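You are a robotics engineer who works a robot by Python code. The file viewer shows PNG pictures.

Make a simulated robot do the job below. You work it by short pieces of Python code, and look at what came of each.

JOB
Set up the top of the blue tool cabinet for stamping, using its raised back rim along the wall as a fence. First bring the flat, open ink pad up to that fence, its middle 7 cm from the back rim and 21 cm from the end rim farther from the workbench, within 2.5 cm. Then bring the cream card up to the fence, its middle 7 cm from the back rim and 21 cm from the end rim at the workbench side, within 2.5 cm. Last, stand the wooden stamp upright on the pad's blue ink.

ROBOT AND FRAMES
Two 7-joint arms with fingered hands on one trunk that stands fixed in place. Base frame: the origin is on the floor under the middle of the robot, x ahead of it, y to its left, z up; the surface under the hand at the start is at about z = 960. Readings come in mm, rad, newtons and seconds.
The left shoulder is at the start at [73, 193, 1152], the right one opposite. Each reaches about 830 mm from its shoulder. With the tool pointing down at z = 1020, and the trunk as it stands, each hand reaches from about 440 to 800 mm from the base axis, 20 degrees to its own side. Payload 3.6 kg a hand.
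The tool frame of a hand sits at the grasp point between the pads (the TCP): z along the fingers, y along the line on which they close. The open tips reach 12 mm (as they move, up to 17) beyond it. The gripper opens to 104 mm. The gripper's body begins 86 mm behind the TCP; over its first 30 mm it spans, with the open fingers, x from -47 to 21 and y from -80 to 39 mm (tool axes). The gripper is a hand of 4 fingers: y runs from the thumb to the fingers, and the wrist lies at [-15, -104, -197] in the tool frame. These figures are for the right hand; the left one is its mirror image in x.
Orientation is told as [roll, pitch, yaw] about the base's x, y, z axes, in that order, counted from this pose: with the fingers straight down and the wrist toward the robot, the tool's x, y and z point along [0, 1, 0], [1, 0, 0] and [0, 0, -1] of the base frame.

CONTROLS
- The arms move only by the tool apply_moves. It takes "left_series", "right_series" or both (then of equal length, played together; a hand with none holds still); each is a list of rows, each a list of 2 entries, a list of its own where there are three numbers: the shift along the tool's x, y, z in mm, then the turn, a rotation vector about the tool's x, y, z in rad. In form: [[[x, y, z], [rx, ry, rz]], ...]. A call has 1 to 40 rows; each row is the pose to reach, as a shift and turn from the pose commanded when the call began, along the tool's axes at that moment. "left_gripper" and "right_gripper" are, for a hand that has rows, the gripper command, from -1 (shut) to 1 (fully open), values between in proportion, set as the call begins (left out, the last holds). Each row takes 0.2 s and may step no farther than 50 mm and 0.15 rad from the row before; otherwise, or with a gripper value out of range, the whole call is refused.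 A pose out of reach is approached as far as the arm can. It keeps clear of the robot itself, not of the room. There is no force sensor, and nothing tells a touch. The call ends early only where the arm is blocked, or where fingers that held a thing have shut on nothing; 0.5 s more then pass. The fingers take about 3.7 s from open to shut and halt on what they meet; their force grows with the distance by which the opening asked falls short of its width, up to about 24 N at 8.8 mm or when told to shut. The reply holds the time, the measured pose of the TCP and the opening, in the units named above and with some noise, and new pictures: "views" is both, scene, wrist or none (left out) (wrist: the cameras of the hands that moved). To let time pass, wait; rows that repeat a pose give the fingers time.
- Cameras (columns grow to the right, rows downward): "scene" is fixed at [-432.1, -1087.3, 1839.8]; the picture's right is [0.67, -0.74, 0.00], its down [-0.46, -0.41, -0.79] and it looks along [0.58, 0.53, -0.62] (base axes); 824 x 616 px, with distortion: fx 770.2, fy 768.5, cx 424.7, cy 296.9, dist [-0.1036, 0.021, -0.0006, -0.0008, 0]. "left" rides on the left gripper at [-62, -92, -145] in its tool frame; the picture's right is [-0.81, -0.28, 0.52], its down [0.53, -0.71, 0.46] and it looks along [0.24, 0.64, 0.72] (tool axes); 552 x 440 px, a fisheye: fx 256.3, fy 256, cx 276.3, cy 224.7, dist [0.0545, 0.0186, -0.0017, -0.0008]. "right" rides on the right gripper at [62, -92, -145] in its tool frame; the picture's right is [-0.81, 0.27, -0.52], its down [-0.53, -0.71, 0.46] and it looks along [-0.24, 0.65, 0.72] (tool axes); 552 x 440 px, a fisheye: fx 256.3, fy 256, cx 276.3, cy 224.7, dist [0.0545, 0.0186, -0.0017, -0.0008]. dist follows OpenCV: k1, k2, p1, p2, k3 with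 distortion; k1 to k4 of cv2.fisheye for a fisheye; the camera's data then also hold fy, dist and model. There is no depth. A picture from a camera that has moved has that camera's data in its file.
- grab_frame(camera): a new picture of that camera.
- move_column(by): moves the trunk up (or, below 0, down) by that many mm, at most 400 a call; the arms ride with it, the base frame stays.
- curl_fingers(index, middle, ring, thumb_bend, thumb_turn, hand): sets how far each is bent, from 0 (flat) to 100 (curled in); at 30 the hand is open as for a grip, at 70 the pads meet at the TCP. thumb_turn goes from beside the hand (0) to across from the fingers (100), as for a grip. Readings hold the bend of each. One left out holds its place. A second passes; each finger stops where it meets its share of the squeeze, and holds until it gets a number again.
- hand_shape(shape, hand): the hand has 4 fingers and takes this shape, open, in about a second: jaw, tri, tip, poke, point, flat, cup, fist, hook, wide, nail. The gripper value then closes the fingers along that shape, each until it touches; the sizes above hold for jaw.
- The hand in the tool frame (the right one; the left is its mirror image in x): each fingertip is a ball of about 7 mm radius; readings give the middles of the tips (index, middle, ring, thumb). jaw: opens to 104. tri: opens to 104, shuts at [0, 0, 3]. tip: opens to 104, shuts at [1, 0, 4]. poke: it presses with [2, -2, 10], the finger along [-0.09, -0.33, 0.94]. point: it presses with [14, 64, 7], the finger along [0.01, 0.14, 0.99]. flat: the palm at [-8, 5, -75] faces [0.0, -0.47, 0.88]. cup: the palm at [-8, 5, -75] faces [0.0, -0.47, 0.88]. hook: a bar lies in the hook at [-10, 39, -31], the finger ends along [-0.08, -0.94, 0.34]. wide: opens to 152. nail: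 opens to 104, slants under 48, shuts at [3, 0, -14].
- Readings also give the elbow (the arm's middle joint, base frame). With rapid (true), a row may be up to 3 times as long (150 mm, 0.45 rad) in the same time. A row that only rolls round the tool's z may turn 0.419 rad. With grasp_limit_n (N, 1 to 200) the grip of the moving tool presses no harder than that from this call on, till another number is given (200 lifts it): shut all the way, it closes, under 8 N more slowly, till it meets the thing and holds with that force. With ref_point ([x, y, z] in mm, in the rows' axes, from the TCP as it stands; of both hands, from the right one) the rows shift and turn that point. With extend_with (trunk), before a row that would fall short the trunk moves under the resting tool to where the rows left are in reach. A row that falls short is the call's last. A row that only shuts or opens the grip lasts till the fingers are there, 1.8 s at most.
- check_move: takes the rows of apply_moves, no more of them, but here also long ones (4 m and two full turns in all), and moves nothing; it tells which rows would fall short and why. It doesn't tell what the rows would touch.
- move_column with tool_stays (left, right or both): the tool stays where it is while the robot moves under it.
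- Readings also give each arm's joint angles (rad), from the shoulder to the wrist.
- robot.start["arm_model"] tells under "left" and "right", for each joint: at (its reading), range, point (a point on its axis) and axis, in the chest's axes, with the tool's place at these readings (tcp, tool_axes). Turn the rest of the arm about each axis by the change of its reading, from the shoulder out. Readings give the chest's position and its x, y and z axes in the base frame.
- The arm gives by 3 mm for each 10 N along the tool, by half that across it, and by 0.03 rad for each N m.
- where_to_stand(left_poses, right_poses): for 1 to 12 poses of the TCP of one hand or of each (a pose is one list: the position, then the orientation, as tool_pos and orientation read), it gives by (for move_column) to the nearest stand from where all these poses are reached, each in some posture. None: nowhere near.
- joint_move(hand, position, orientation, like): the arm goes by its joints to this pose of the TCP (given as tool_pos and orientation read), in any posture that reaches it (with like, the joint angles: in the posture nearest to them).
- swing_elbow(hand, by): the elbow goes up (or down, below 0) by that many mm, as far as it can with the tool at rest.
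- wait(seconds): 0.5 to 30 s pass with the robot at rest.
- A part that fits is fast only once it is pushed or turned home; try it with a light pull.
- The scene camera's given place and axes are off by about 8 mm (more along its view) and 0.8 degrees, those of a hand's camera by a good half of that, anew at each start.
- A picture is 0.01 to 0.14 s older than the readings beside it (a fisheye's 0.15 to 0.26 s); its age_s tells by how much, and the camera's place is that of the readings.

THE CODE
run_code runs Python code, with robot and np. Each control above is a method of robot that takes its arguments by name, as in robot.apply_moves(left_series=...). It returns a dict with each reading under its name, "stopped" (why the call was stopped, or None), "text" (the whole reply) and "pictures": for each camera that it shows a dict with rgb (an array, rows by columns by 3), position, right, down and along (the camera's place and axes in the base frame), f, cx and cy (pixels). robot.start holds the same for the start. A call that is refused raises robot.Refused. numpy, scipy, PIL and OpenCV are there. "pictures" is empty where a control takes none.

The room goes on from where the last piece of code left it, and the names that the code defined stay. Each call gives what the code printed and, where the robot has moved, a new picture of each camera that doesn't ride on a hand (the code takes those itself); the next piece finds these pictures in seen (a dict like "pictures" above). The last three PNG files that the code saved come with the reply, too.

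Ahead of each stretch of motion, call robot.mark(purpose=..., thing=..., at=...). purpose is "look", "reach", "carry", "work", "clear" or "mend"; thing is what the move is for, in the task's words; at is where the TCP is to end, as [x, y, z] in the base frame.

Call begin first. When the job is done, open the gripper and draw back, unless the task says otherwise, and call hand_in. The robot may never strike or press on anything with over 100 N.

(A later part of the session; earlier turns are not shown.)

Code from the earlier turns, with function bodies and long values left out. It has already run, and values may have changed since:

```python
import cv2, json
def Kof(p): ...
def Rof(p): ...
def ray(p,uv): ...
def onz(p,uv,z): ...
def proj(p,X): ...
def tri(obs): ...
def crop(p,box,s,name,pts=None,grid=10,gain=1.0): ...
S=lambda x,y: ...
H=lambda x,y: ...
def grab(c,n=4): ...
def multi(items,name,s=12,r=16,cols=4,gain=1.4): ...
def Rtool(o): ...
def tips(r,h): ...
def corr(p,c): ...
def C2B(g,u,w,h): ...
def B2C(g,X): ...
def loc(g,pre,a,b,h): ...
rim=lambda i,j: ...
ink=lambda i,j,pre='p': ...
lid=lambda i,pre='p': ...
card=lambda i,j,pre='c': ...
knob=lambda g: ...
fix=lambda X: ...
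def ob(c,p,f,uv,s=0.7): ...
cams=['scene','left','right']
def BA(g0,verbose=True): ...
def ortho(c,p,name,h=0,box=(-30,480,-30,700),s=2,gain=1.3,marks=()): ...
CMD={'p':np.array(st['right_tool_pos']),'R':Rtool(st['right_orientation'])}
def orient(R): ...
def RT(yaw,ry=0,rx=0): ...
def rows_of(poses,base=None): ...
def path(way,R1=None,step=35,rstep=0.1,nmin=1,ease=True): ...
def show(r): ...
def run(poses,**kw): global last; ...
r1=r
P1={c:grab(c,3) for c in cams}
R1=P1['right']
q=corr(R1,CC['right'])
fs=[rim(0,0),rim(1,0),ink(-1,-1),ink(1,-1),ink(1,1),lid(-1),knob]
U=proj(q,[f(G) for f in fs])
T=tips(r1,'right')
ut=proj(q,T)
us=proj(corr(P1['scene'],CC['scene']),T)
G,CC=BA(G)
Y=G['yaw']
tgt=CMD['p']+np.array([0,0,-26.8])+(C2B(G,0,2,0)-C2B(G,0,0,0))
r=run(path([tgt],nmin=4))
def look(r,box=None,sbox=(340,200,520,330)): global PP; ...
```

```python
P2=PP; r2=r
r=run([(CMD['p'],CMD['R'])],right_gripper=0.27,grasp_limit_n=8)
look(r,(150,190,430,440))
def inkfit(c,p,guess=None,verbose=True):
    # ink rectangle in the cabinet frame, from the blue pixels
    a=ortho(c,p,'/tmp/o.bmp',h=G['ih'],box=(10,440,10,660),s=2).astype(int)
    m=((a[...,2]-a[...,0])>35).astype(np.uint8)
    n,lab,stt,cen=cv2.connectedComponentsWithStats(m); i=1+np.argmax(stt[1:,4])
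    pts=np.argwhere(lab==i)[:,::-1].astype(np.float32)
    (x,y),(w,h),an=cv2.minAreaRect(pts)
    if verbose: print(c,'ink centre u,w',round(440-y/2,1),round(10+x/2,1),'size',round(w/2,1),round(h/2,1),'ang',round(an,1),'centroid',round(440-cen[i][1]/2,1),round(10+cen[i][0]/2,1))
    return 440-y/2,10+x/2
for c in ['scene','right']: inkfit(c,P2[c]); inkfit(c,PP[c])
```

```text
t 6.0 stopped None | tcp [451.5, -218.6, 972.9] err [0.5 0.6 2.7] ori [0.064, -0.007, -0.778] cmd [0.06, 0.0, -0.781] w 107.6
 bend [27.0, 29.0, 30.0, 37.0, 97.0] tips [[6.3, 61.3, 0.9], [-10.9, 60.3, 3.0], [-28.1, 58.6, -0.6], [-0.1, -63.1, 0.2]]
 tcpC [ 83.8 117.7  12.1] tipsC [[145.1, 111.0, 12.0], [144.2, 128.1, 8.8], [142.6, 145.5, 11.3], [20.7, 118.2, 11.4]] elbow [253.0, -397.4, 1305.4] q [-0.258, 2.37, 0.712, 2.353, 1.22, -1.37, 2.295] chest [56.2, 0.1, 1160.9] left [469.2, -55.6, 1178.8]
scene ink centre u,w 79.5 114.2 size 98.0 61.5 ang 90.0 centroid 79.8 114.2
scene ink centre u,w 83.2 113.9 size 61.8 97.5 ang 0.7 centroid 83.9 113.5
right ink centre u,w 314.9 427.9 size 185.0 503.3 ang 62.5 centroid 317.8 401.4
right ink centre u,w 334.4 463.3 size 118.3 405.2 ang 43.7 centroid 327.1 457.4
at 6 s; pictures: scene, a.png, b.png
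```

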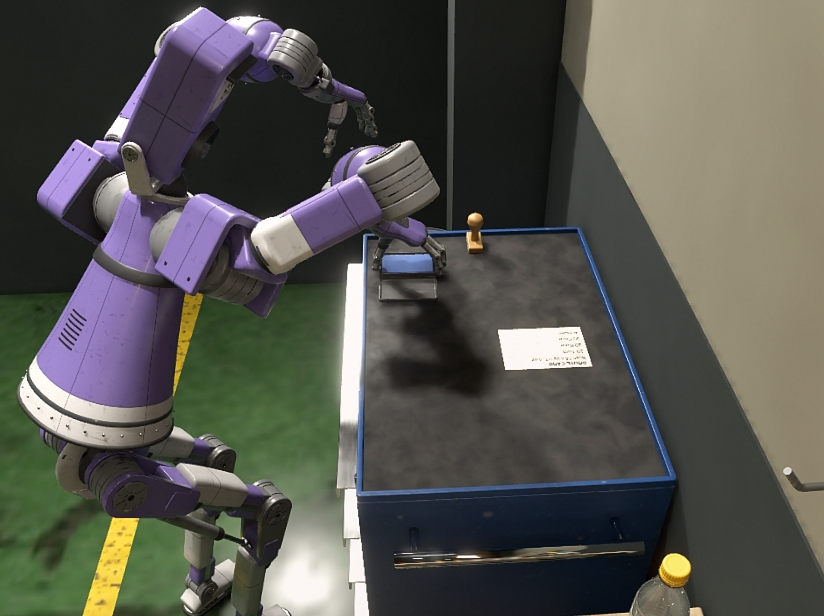

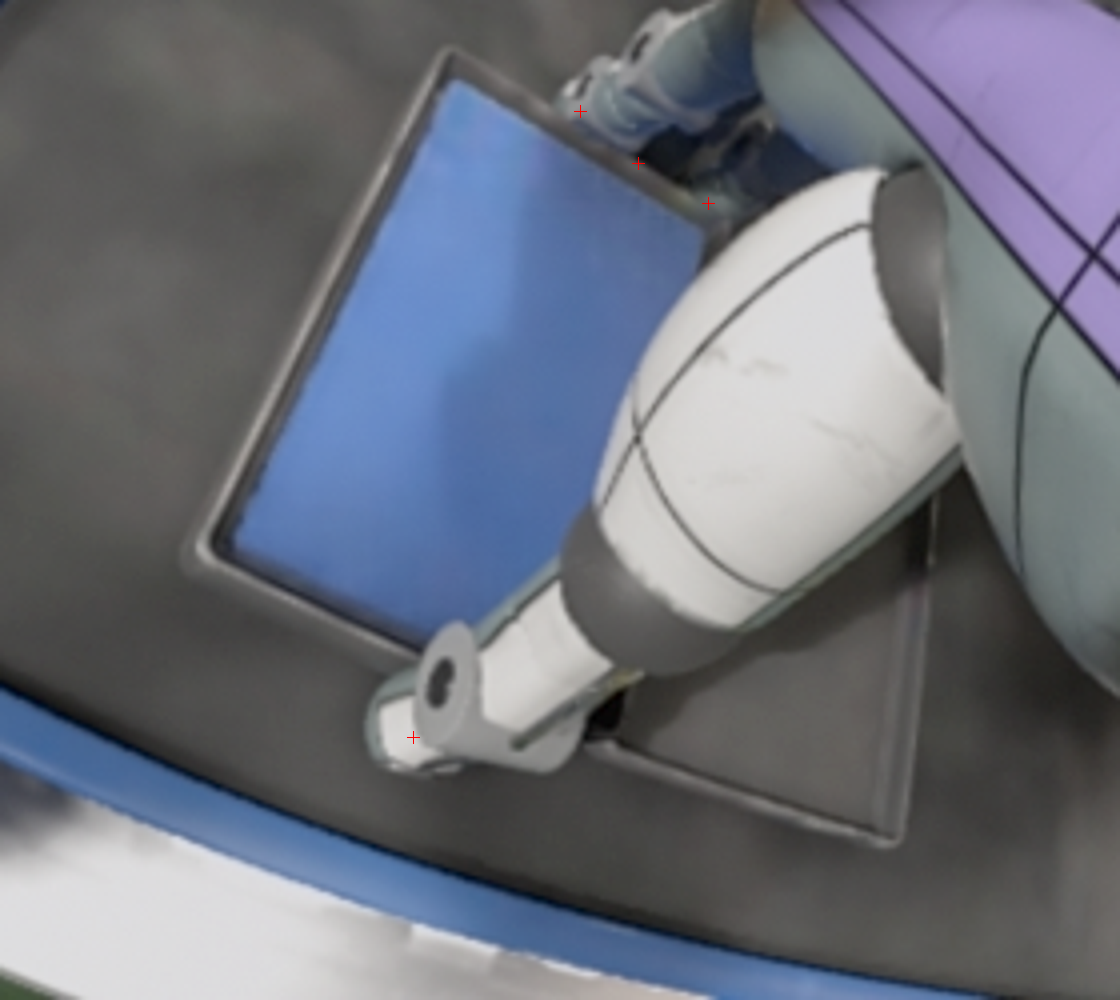

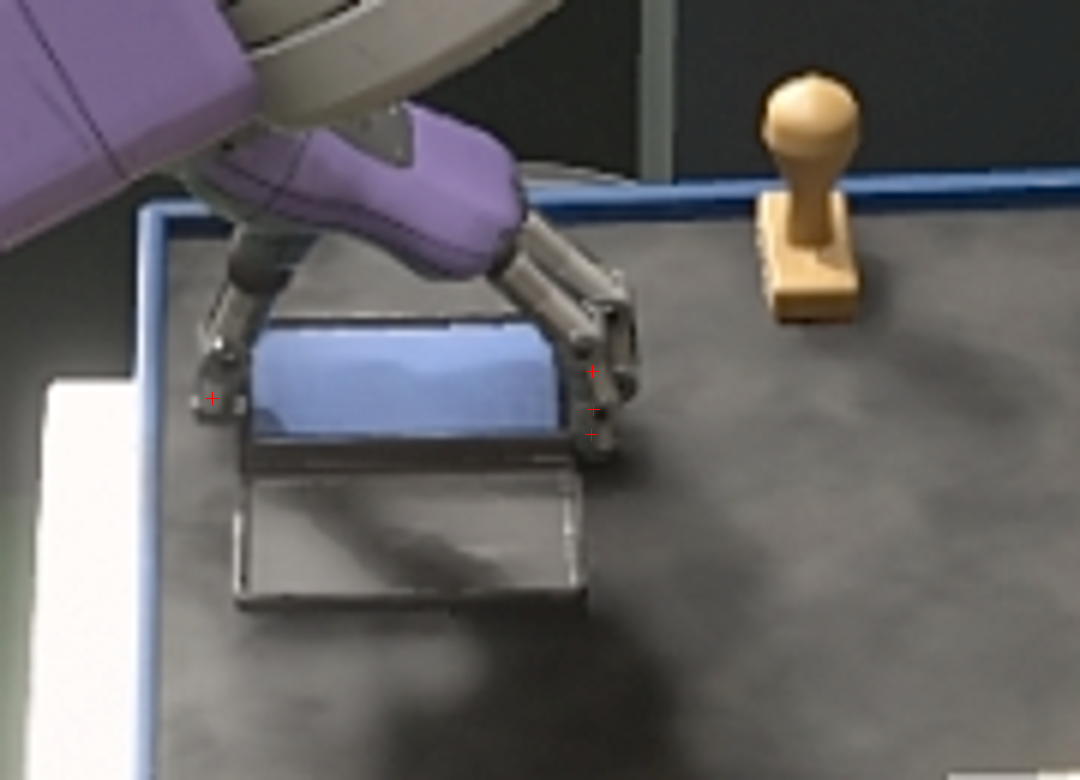

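```python
c0=B2C(G,CMD['p']); print(c0)
hh=c0[2]+3.8
tgt=C2B(G,369.0,198.0,hh)
ps=path([tgt],step=26)
ps=[(np.r_[p[:2],tgt[2]],R) for p,R in ps]
ps=[(CMD['p']+np.array([0,0,3.8]),CMD['R'])]+ps
print(len(ps),robot.check_move(right_series=rows_of(ps))['text'])
robot.mark(purpose='carry',thing='ink pad',at=list(map(float,tgt)))
r=run(ps)
look(r,None,(470,200,650,380))
inkfit('scene',PP['scene'])
ortho('right',PP['right'],'c.png',h=G['ih'],box=(230,480,-20,350),s=4);
```

```text
[ 83.9 118.5   9.4]
17 every row is in reach
right fingertips at the last pose, as now bent (base frame): [[645.0, -515.0, 973.0], [632.0, -526.0, 970.0], [619.0, -537.0, 972.0], [552.0, -432.0, 974.0]]
t 9.9 stopped None | tcp [596.9, -476.0, 974.1] err [0.1 0.8 0.1] ori [0.061, 0.002, -0.778] cmd [0.06, 0.0, -0.781] w 106.9
 bend [27.0, 30.0, 31.0, 35.0, 97.0] tips [[5.4, 61.2, 2.5], [-10.9, 60.3, 3.0], [-28.1, 58.6, -0.6], [0.0, -61.9, 0.4]]
 tcpC [368.5 197.3  13.3] tipsC [[429.7, 191.4, 11.0], [428.9, 207.7, 9.5], [427.3, 225.1, 12.1], [306.6, 197.7, 13.0]] elbow [227.2, -446.3, 1249.0] q [-0.354, 2.135, 0.559, 1.45, 1.358, -0.915, 1.297] chest [56.3, 0.1, 1160.9] left [469.3, -55.6, 1178.8]
scene ink centre u,w 367.6 190.9 size 59.7 96.0 ang 2.5 centroid 370.2 190.5
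at 10 s; pictures: scene, a.png, b.png, c.png
```

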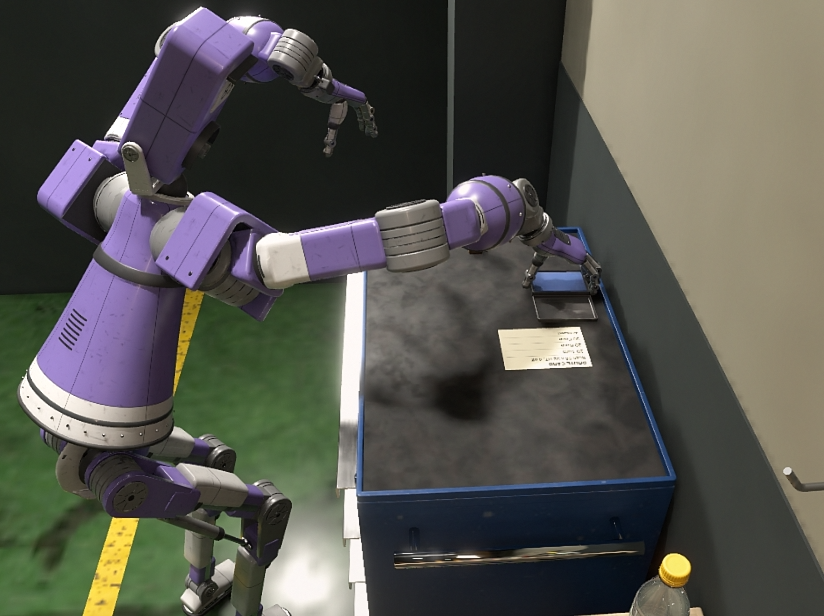

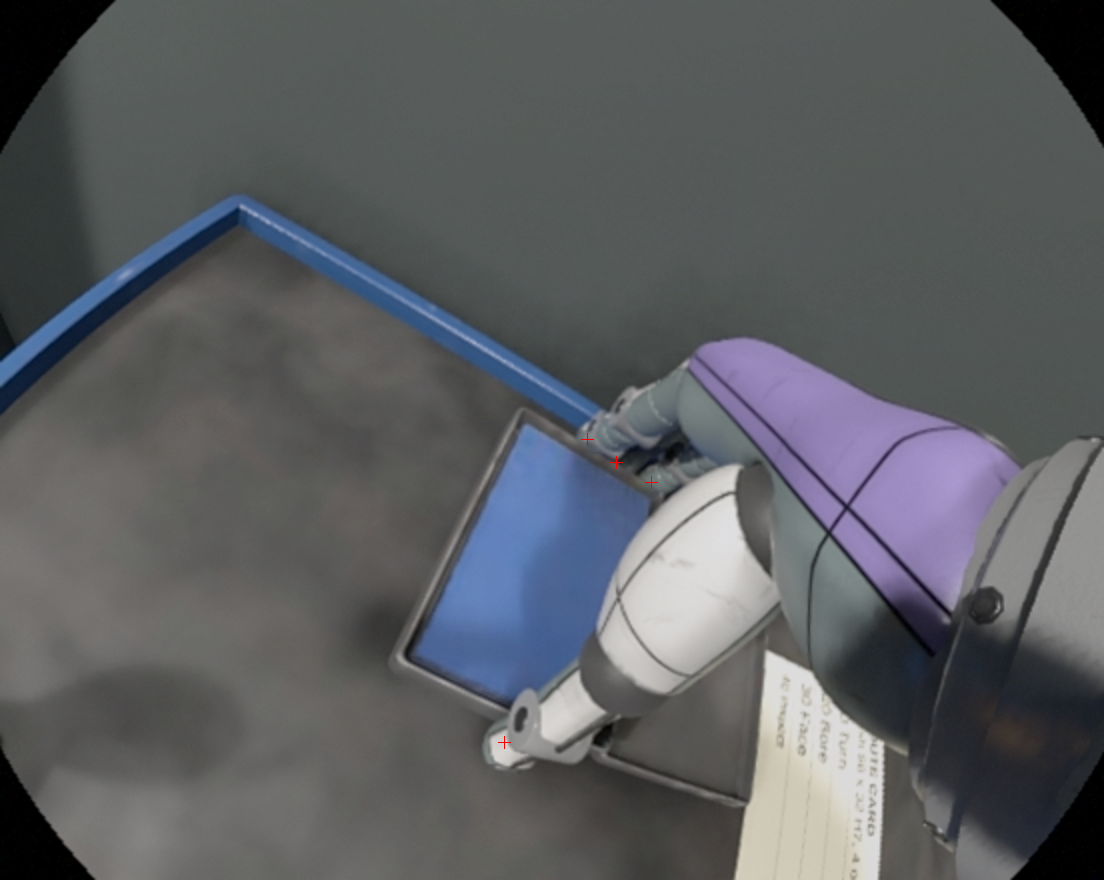

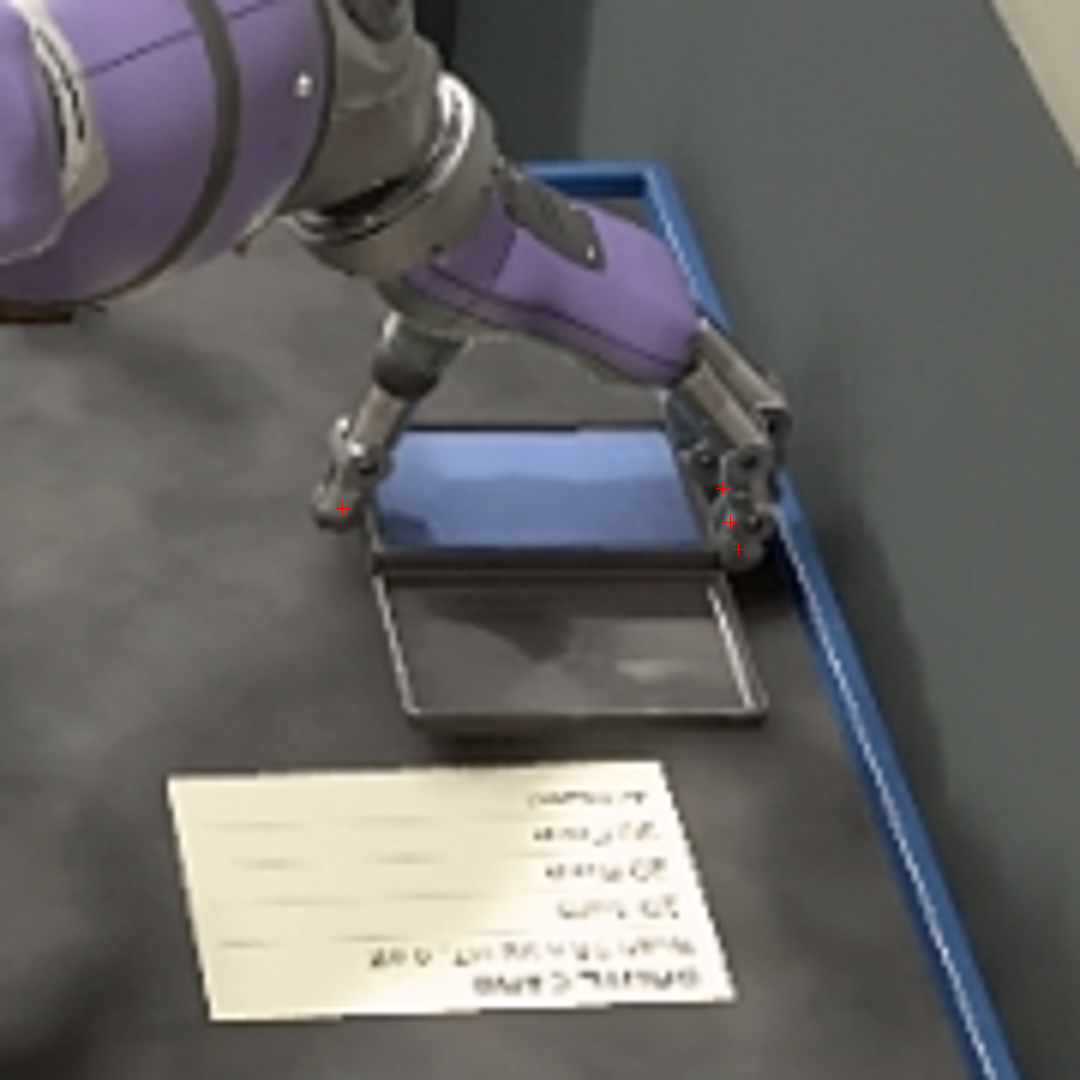

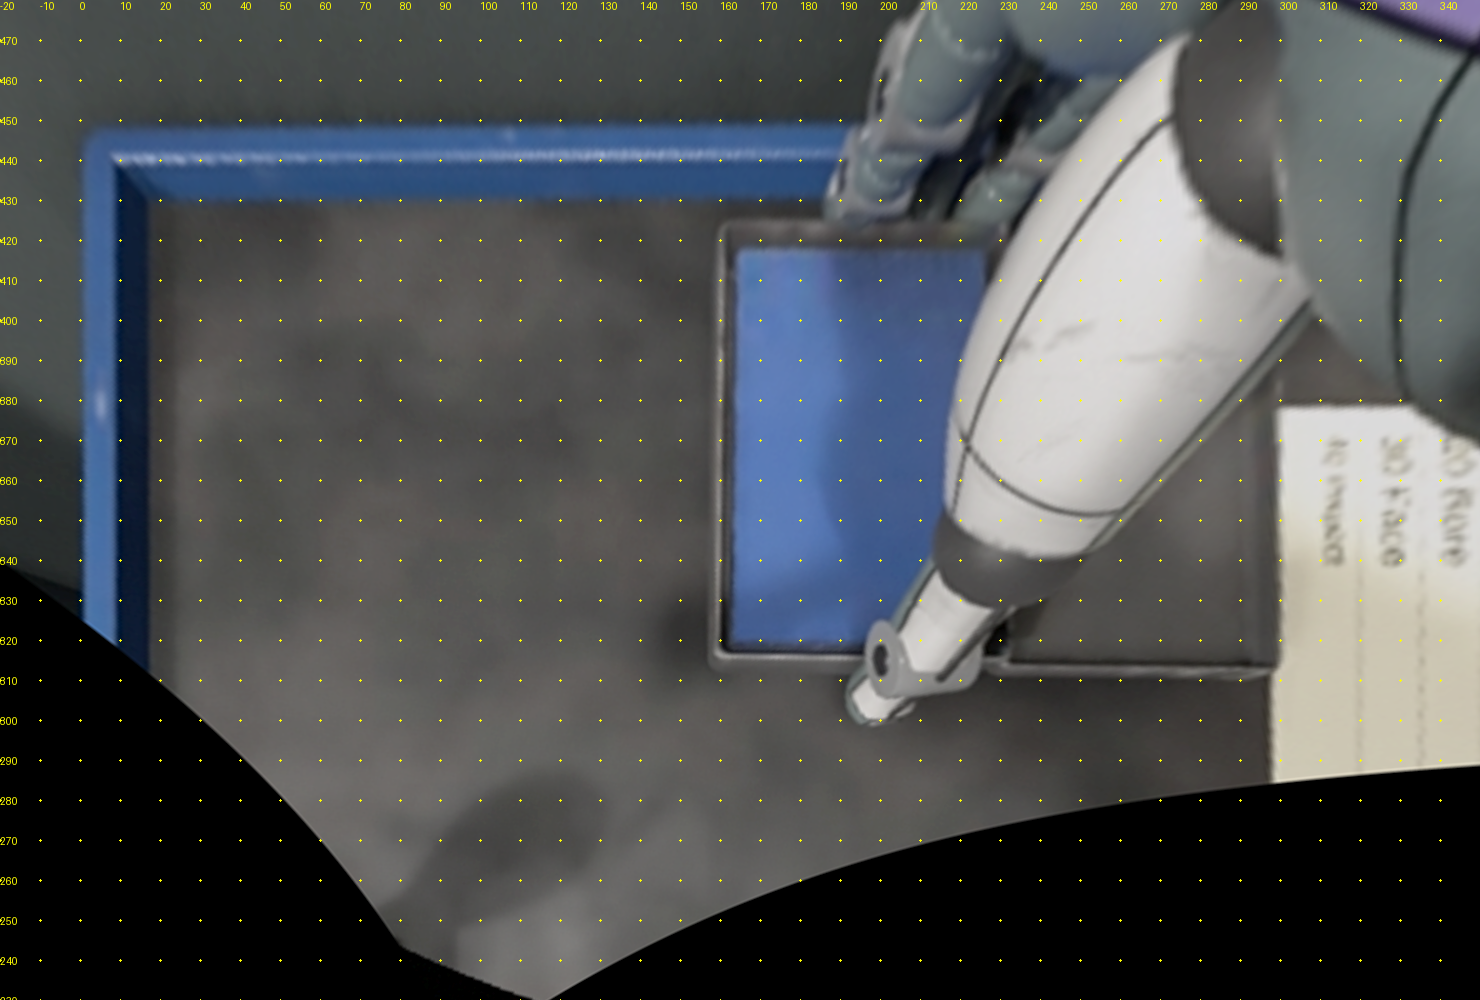

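```python
P3=PP; r3=r
p0=CMD['p'].copy()
up=C2B(G,366,206,44)
robot.mark(purpose='clear',thing='ink pad',at=list(map(float,up)))
ps=[(p0,CMD['R']),(p0+[0,0,3],CMD['R']),(p0+[0,0,12],CMD['R']),(p0+[0,0,23],CMD['R']),(up,CMD['R'])]
r=run(ps,right_gripper=0.55)
sp=grab('scene',1); iu,iw=inkfit('scene',sp)
if abs(iu-369)<6 and abs(iw-193)<6 and not r['stopped']:
    hov=C2B(G,309,360,32)
    robot.mark(purpose='reach',thing='cream card',at=list(map(float,C2B(G,309,360,15))))
    r=run(path([C2B(G,345,270,58),C2B(G,309,355,58),hov],RT(Y,ry=0.06),step=36),right_gripper=0.0)
look(r,None,(470,220,650,400))
inkfit('scene',PP['scene'])
ortho('right',PP['right'],'c.png',h=0,box=(200,480,120,500),s=4);
```

```text
t 11.9 stopped None | tcp [589.1, -480.4, 1005.4] err [ 0.1 -0.   0.6] ori [0.061, 0.0, -0.778] cmd [0.06, 0.0, -0.781] w 118.2
 bend [27.0, 26.0, 26.0, 8.0, 97.0] tips [[6.0, 65.6, -0.8], [-12.1, 66.2, -0.4], [-28.1, 65.7, -3.9], [1.2, -65.7, -1.8]]
 tcpC [366.1 206.   44.6] tipsC [[431.7, 199.6, 45.8], [432.4, 217.7, 44.3], [432.0, 233.9, 46.8], [300.4, 205.3, 46.5]] elbow [213.3, -454.8, 1258.7] q [-0.269, 2.108, 0.56, 1.468, 1.382, -0.979, 1.241] chest [56.0, -0.0, 1160.9] left [469.0, -55.7, 1179.0]
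scene ink centre u,w 366.7 192.9 size 61.8 99.2 ang 0.6 centroid 366.6 192.7
t 13.7 stopped None | tcp [440.9, -547.5, 992.2] err [ 1.   1.7 -0.6] ori [0.063, -0.002, -0.778] cmd [0.06, 0.0, -0.784] w 77.5
 bend [41.0, 41.0, 41.0, 40.0, 99.0] tips [[6.4, 45.8, 3.6], [-10.9, 45.2, 3.6], [-27.4, 45.6, -0.3], [-0.5, -46.1, 2.6]]
 tcpC [308.5 358.1  31.4] tipsC [[354.3, 351.2, 28.3], [353.8, 368.5, 27.2], [354.3, 385.2, 30.1], [262.4, 358.7, 28.7]] elbow [78.5, -495.0, 1083.8] q [0.216, 1.306, 0.646, 1.85, 0.946, -1.491, 0.85] chest [56.1, -0.0, 1161.8] left [469.3, -55.7, 1178.7]
scene ink centre u,w 376.9 193.8 size 63.2 79.0 ang 1.3 centroid 385.9 189.0
at 14 s; pictures: scene, a.png, b.png, c.png
```

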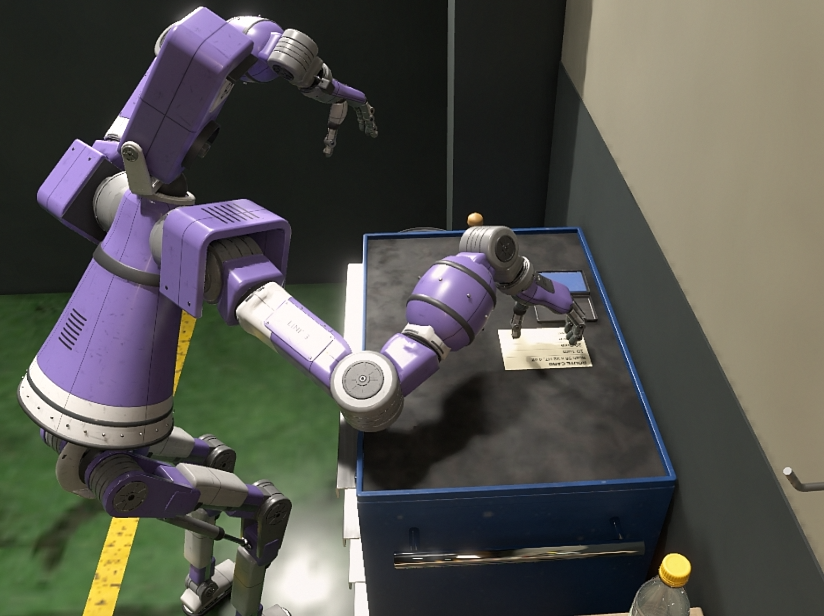

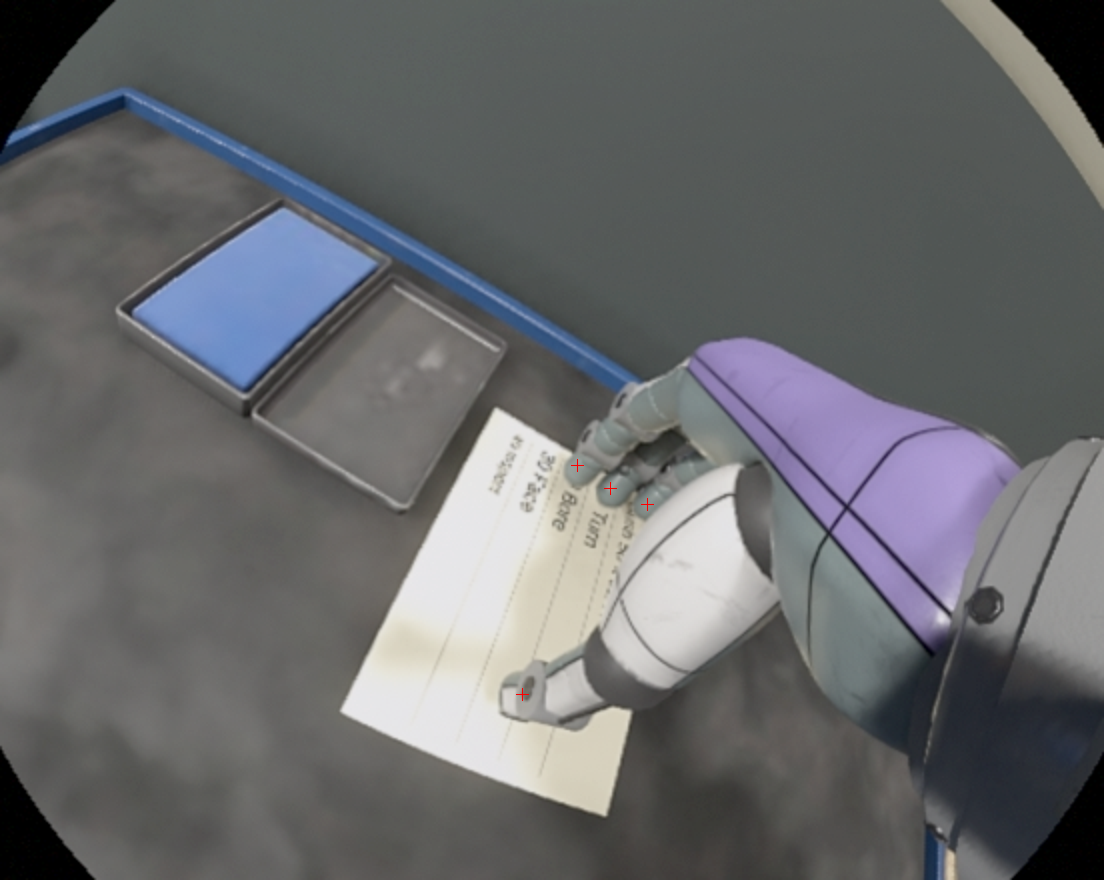

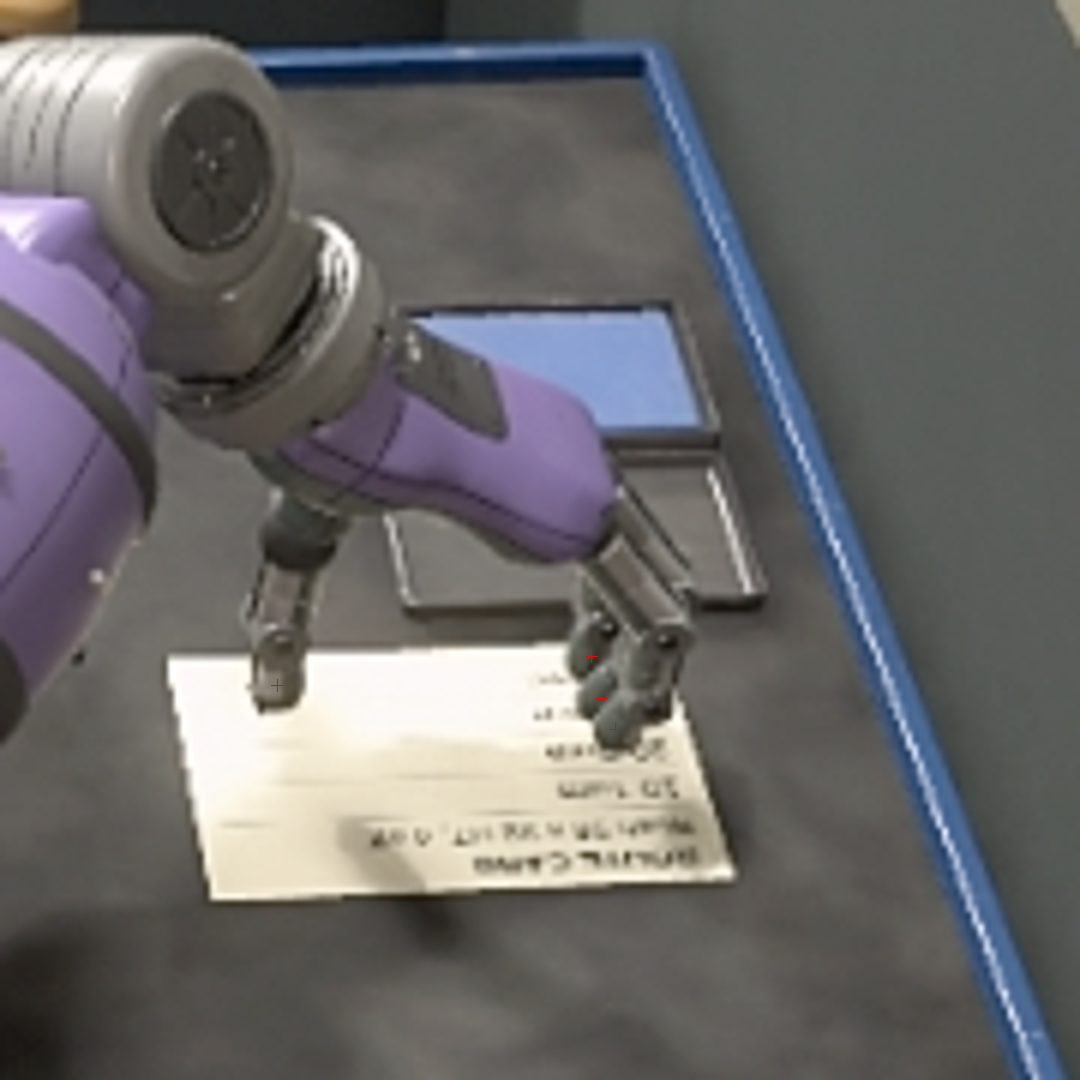

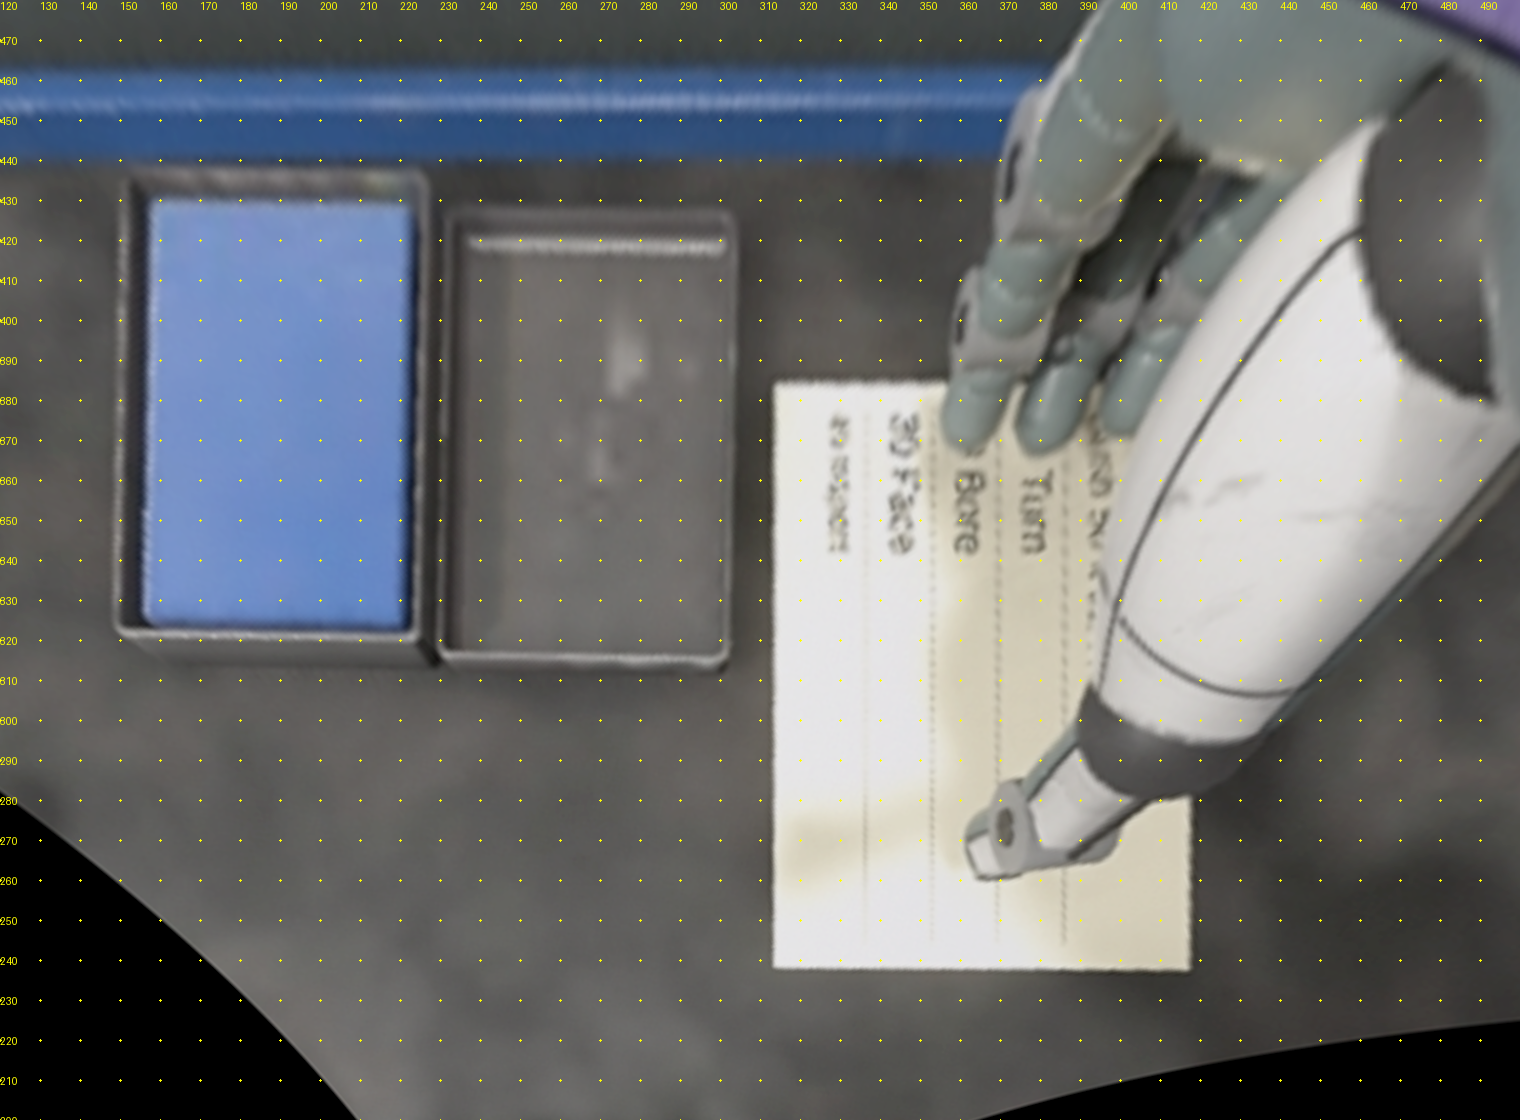

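```python
P4=PP; r4=r
tgt=C2B(G,310,360,12.3)
robot.mark(purpose='reach',thing='cream card',at=list(map(float,tgt)))
r=run(path([tgt],nmin=3))
look(r,(150,190,430,440),(470,220,650,400))
```

```text
t 14.9 stopped None | tcp [441.1, -549.6, 973.4] err [0.5 0.3 0.3] ori [0.059, -0.002, -0.779] cmd [0.06, 0.0, -0.784] w 77.4
 bend [41.0, 41.0, 41.0, 40.0, 99.0] tips [[6.4, 45.8, 3.6], [-10.9, 45.2, 3.6], [-27.4, 45.6, -0.3], [-0.5, -46.1, 2.6]]
 tcpC [310.2 359.5  12.6] tipsC [[355.9, 352.6, 9.5], [355.4, 369.9, 8.4], [355.9, 386.6, 11.4], [264.1, 360.0, 9.9]] elbow [72.8, -495.3, 1077.0] q [0.201, 1.278, 0.62, 1.85, 0.913, -1.452, 0.852] chest [56.0, 0.2, 1161.8] left [469.2, -55.4, 1178.9]
at 15 s; pictures: scene, a.png, b.png
```

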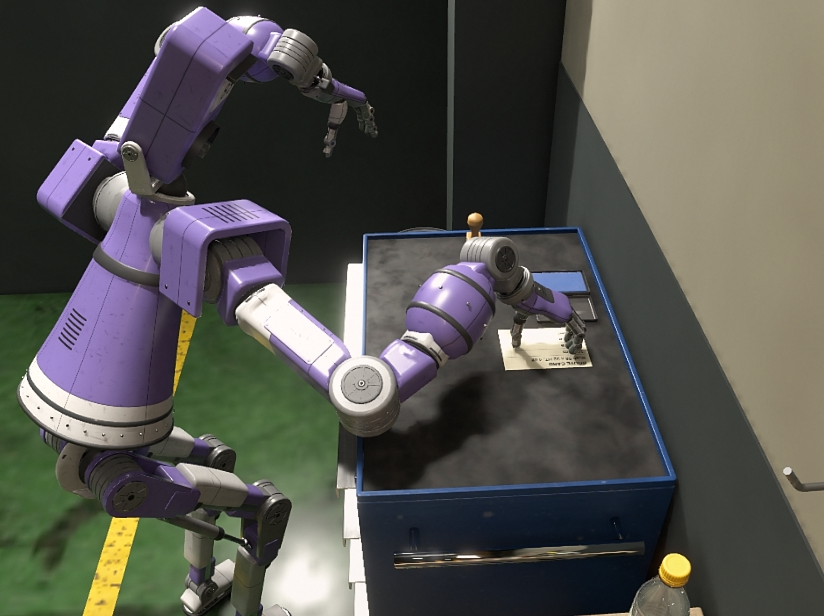

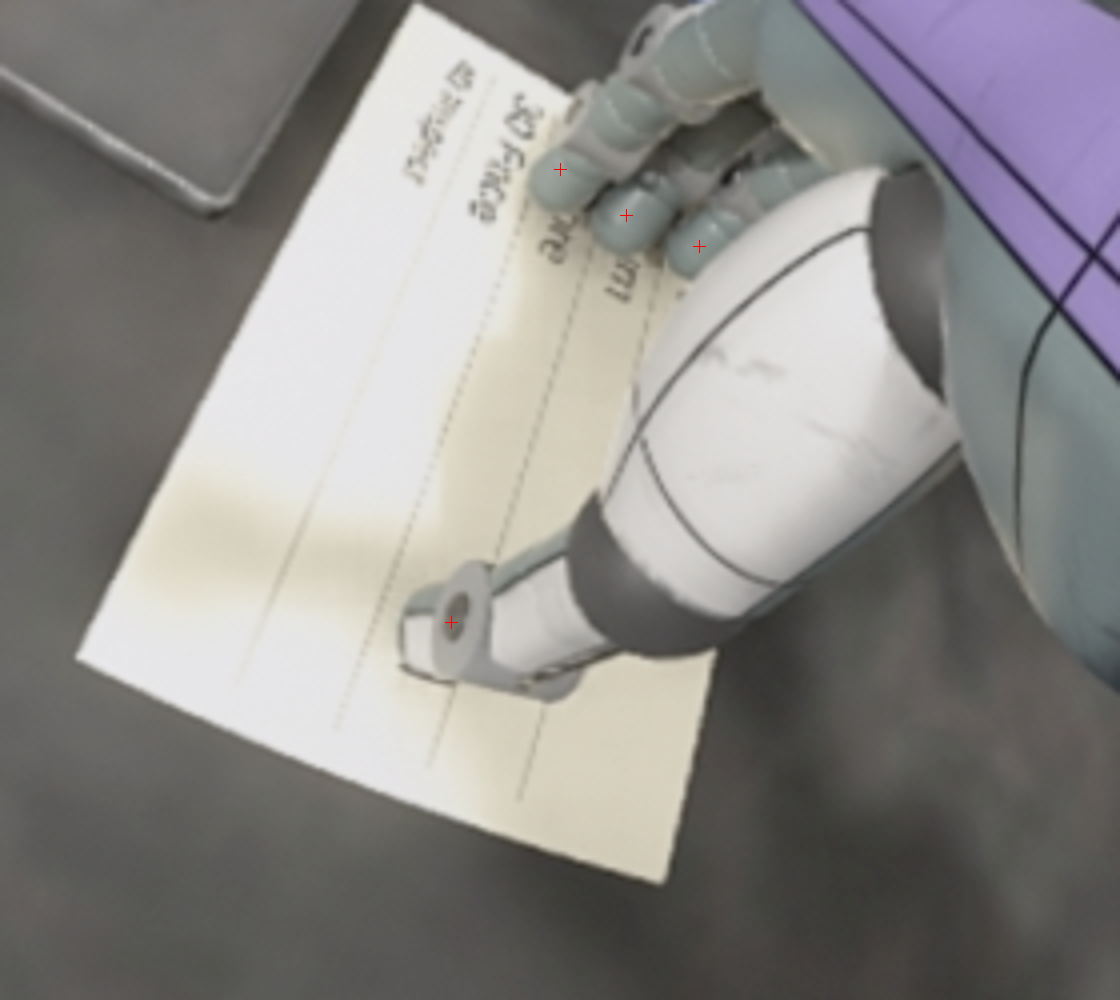

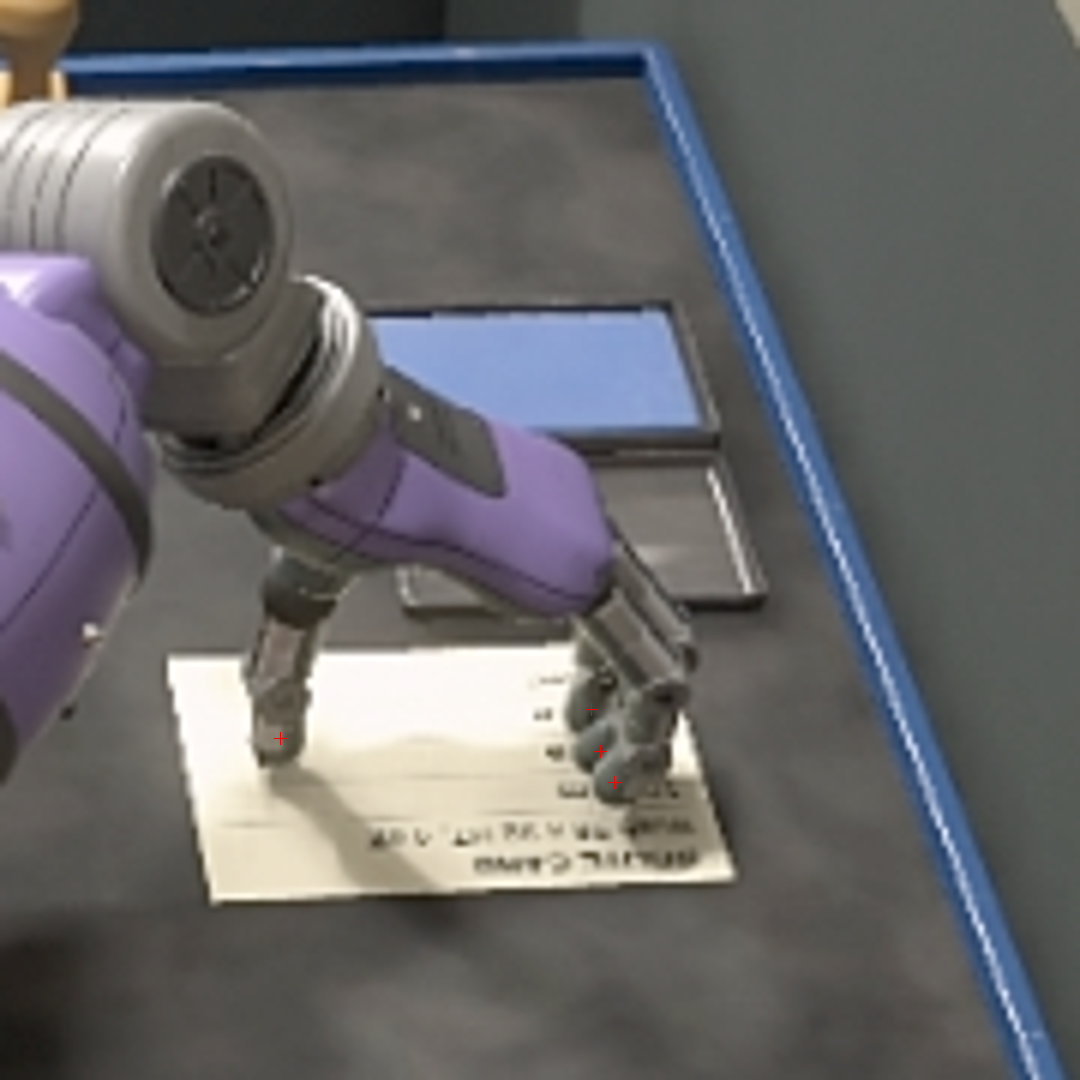

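```python
def cardfit(c,p,verbose=True):
    a=ortho(c,p,'/tmp/o.bmp',h=0.5,box=(200,450,290,600),s=2).astype(int)
    m=((a[...,0]>150)&(a[...,1]>145)&(a[...,1]>=a[...,2]-6)).astype(np.uint8)
    m=cv2.morphologyEx(m,cv2.MORPH_OPEN,np.ones((7,7),np.uint8))
    n,lab,stt,cen=cv2.connectedComponentsWithStats(m); i=1+np.argmax(stt[1:,4])
    pts=np.argwhere(lab==i)[:,::-1].astype(np.float32)
    (x,y),(w,h),an=cv2.minAreaRect(pts)
    if verbose: print(c,'card centre u,w',round(450-y/2,1),round(290+x/2,1),'size',round(w/2,1),round(h/2,1),'ang',round(an,1))
    return np.array([450-y/2,290+x/2])
k0=cardfit('scene',PP['scene'])
a0=np.array([310,360,10.4]); dl=np.array([54,89.5,0])
robot.mark(purpose='carry',thing='cream card',at=list(map(float,C2B(G,*(a0+dl)))))
ps=[(C2B(G,*(a0+dl*f)),CMD['R']) for f in [0,.05,.15,.28,.41,.5]]
r=run(ps)
look(r,None,(480,240,680,440))
k1=cardfit('scene',PP['scene']); print(k1-k0)
```

```text
scene card centre u,w 327.8 364.2 size 114.5 105.5 ang 90.0
t 16.8 stopped None | tcp [428.4, -598.5, 972.7] err [0.3 2.1 1.5] ori [0.061, -0.009, -0.779] cmd [0.06, 0.0, -0.784] w 77.6
 bend [41.0, 41.0, 41.0, 40.0, 99.0] tips [[6.4, 45.8, 3.6], [-10.9, 45.2, 3.6], [-27.4, 45.6, -0.3], [-0.5, -46.1, 2.6]]
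 tcpC [335.7 403.1  11.9] tipsC [[381.5, 396.2, 9.1], [381.0, 413.5, 8.0], [381.4, 430.2, 10.9], [289.6, 403.6, 8.9]] elbow [67.5, -493.2, 1065.6] q [0.197, 1.237, 0.7, 1.71, 0.92, -1.41, 0.672] chest [55.0, 0.8, 1162.1] left [469.4, -55.4, 1181.3]
scene card centre u,w 342.4 400.1 size 106.9 88.8 ang 2.0
[14.7 35.9]
at 17 s; pictures: scene, a.png, b.png
```

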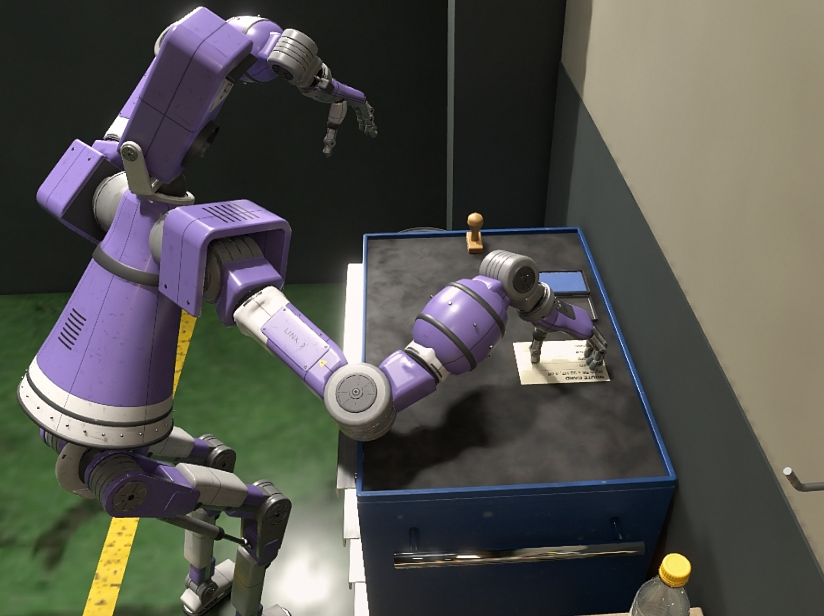

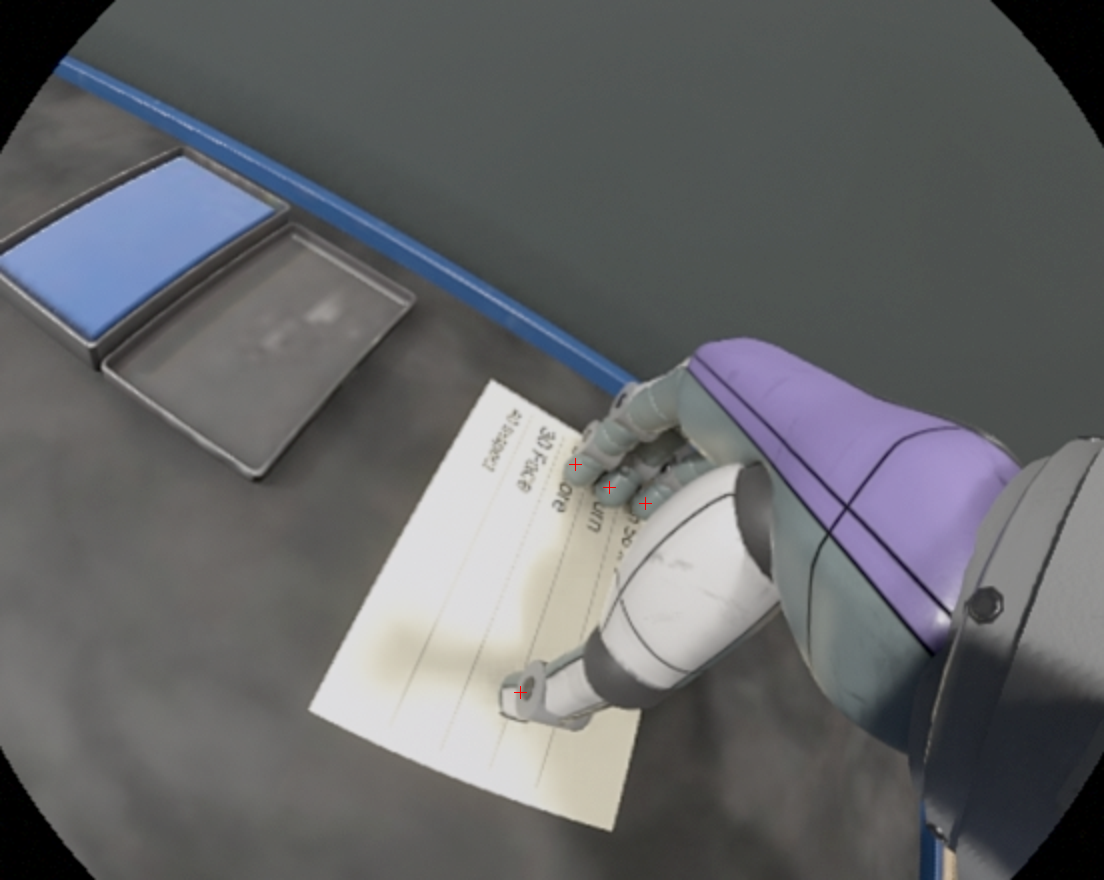

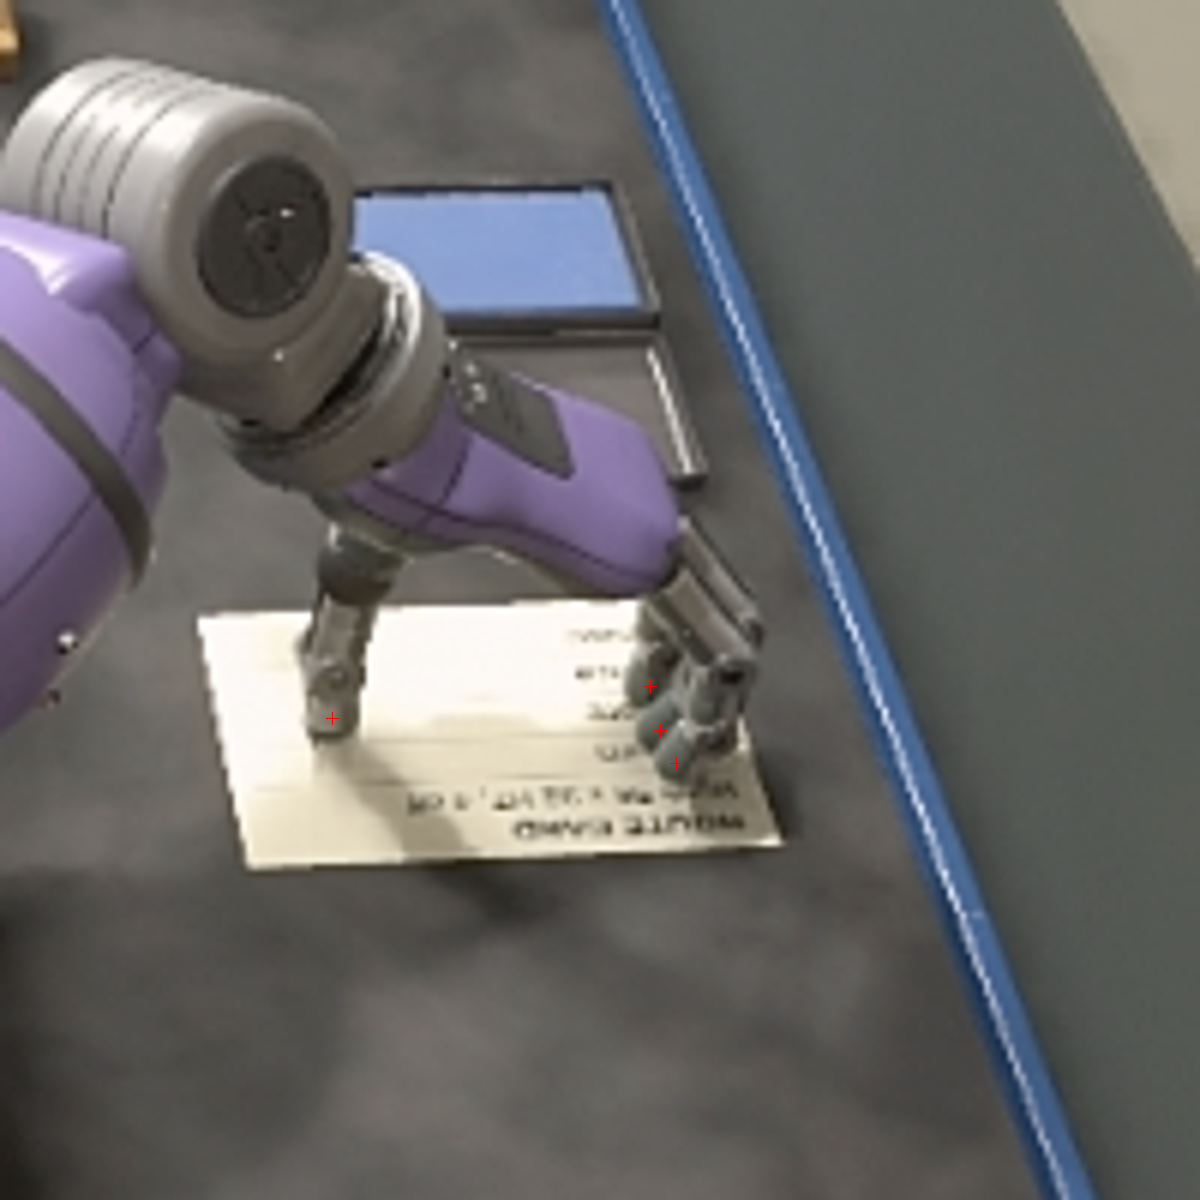

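```python
q=corr(PP['right'],CC['right'])
print(B2C(G,onz(q,[H(492,379),H(308,709),H(612,831)],G['z']+.5)))
a1=a0+dl*.5; a2=a0+dl+np.array([1,1.5,0])
ps=[(C2B(G,*(a1+(a2-a1)*f)),CMD['R']) for f in [.15,.42,.7,.9,1]]
r=run(ps)
look(r,None,(480,240,680,440))
ortho('right',PP['right'],'a.png',h=0,box=(250,480,140,540),s=4);
ortho('scene',PP['scene'],'c.png',h=0,box=(250,480,300,700),s=4);
```

```text
[[406.5 350.6   0.5]
 [260.  349.2   0.5]
 [258.8 453.4   0.5]]
t 18.2 stopped None | tcp [416.0, -652.8, 974.0] err [0.7 0.3 2.8] ori [0.061, -0.007, -0.782] cmd [0.06, 0.0, -0.784] w 78.0
 bend [41.0, 40.0, 41.0, 40.0, 99.0] tips [[6.4, 45.8, 3.6], [-10.9, 45.2, 3.6], [-27.4, 45.6, -0.3], [-0.5, -46.1, 2.6]]
 tcpC [365.2 450.3  13.2] tipsC [[411.1, 443.6, 10.3], [410.5, 460.8, 9.3], [410.9, 477.6, 12.1], [319.2, 450.7, 10.2]] elbow [72.7, -494.9, 1070.5] q [0.216, 1.248, 0.737, 1.517, 0.962, -1.349, 0.492] chest [55.1, 0.7, 1162.1] left [469.5, -55.5, 1181.3]
at 18 s; pictures: scene, b.png, a.png, c.png
```

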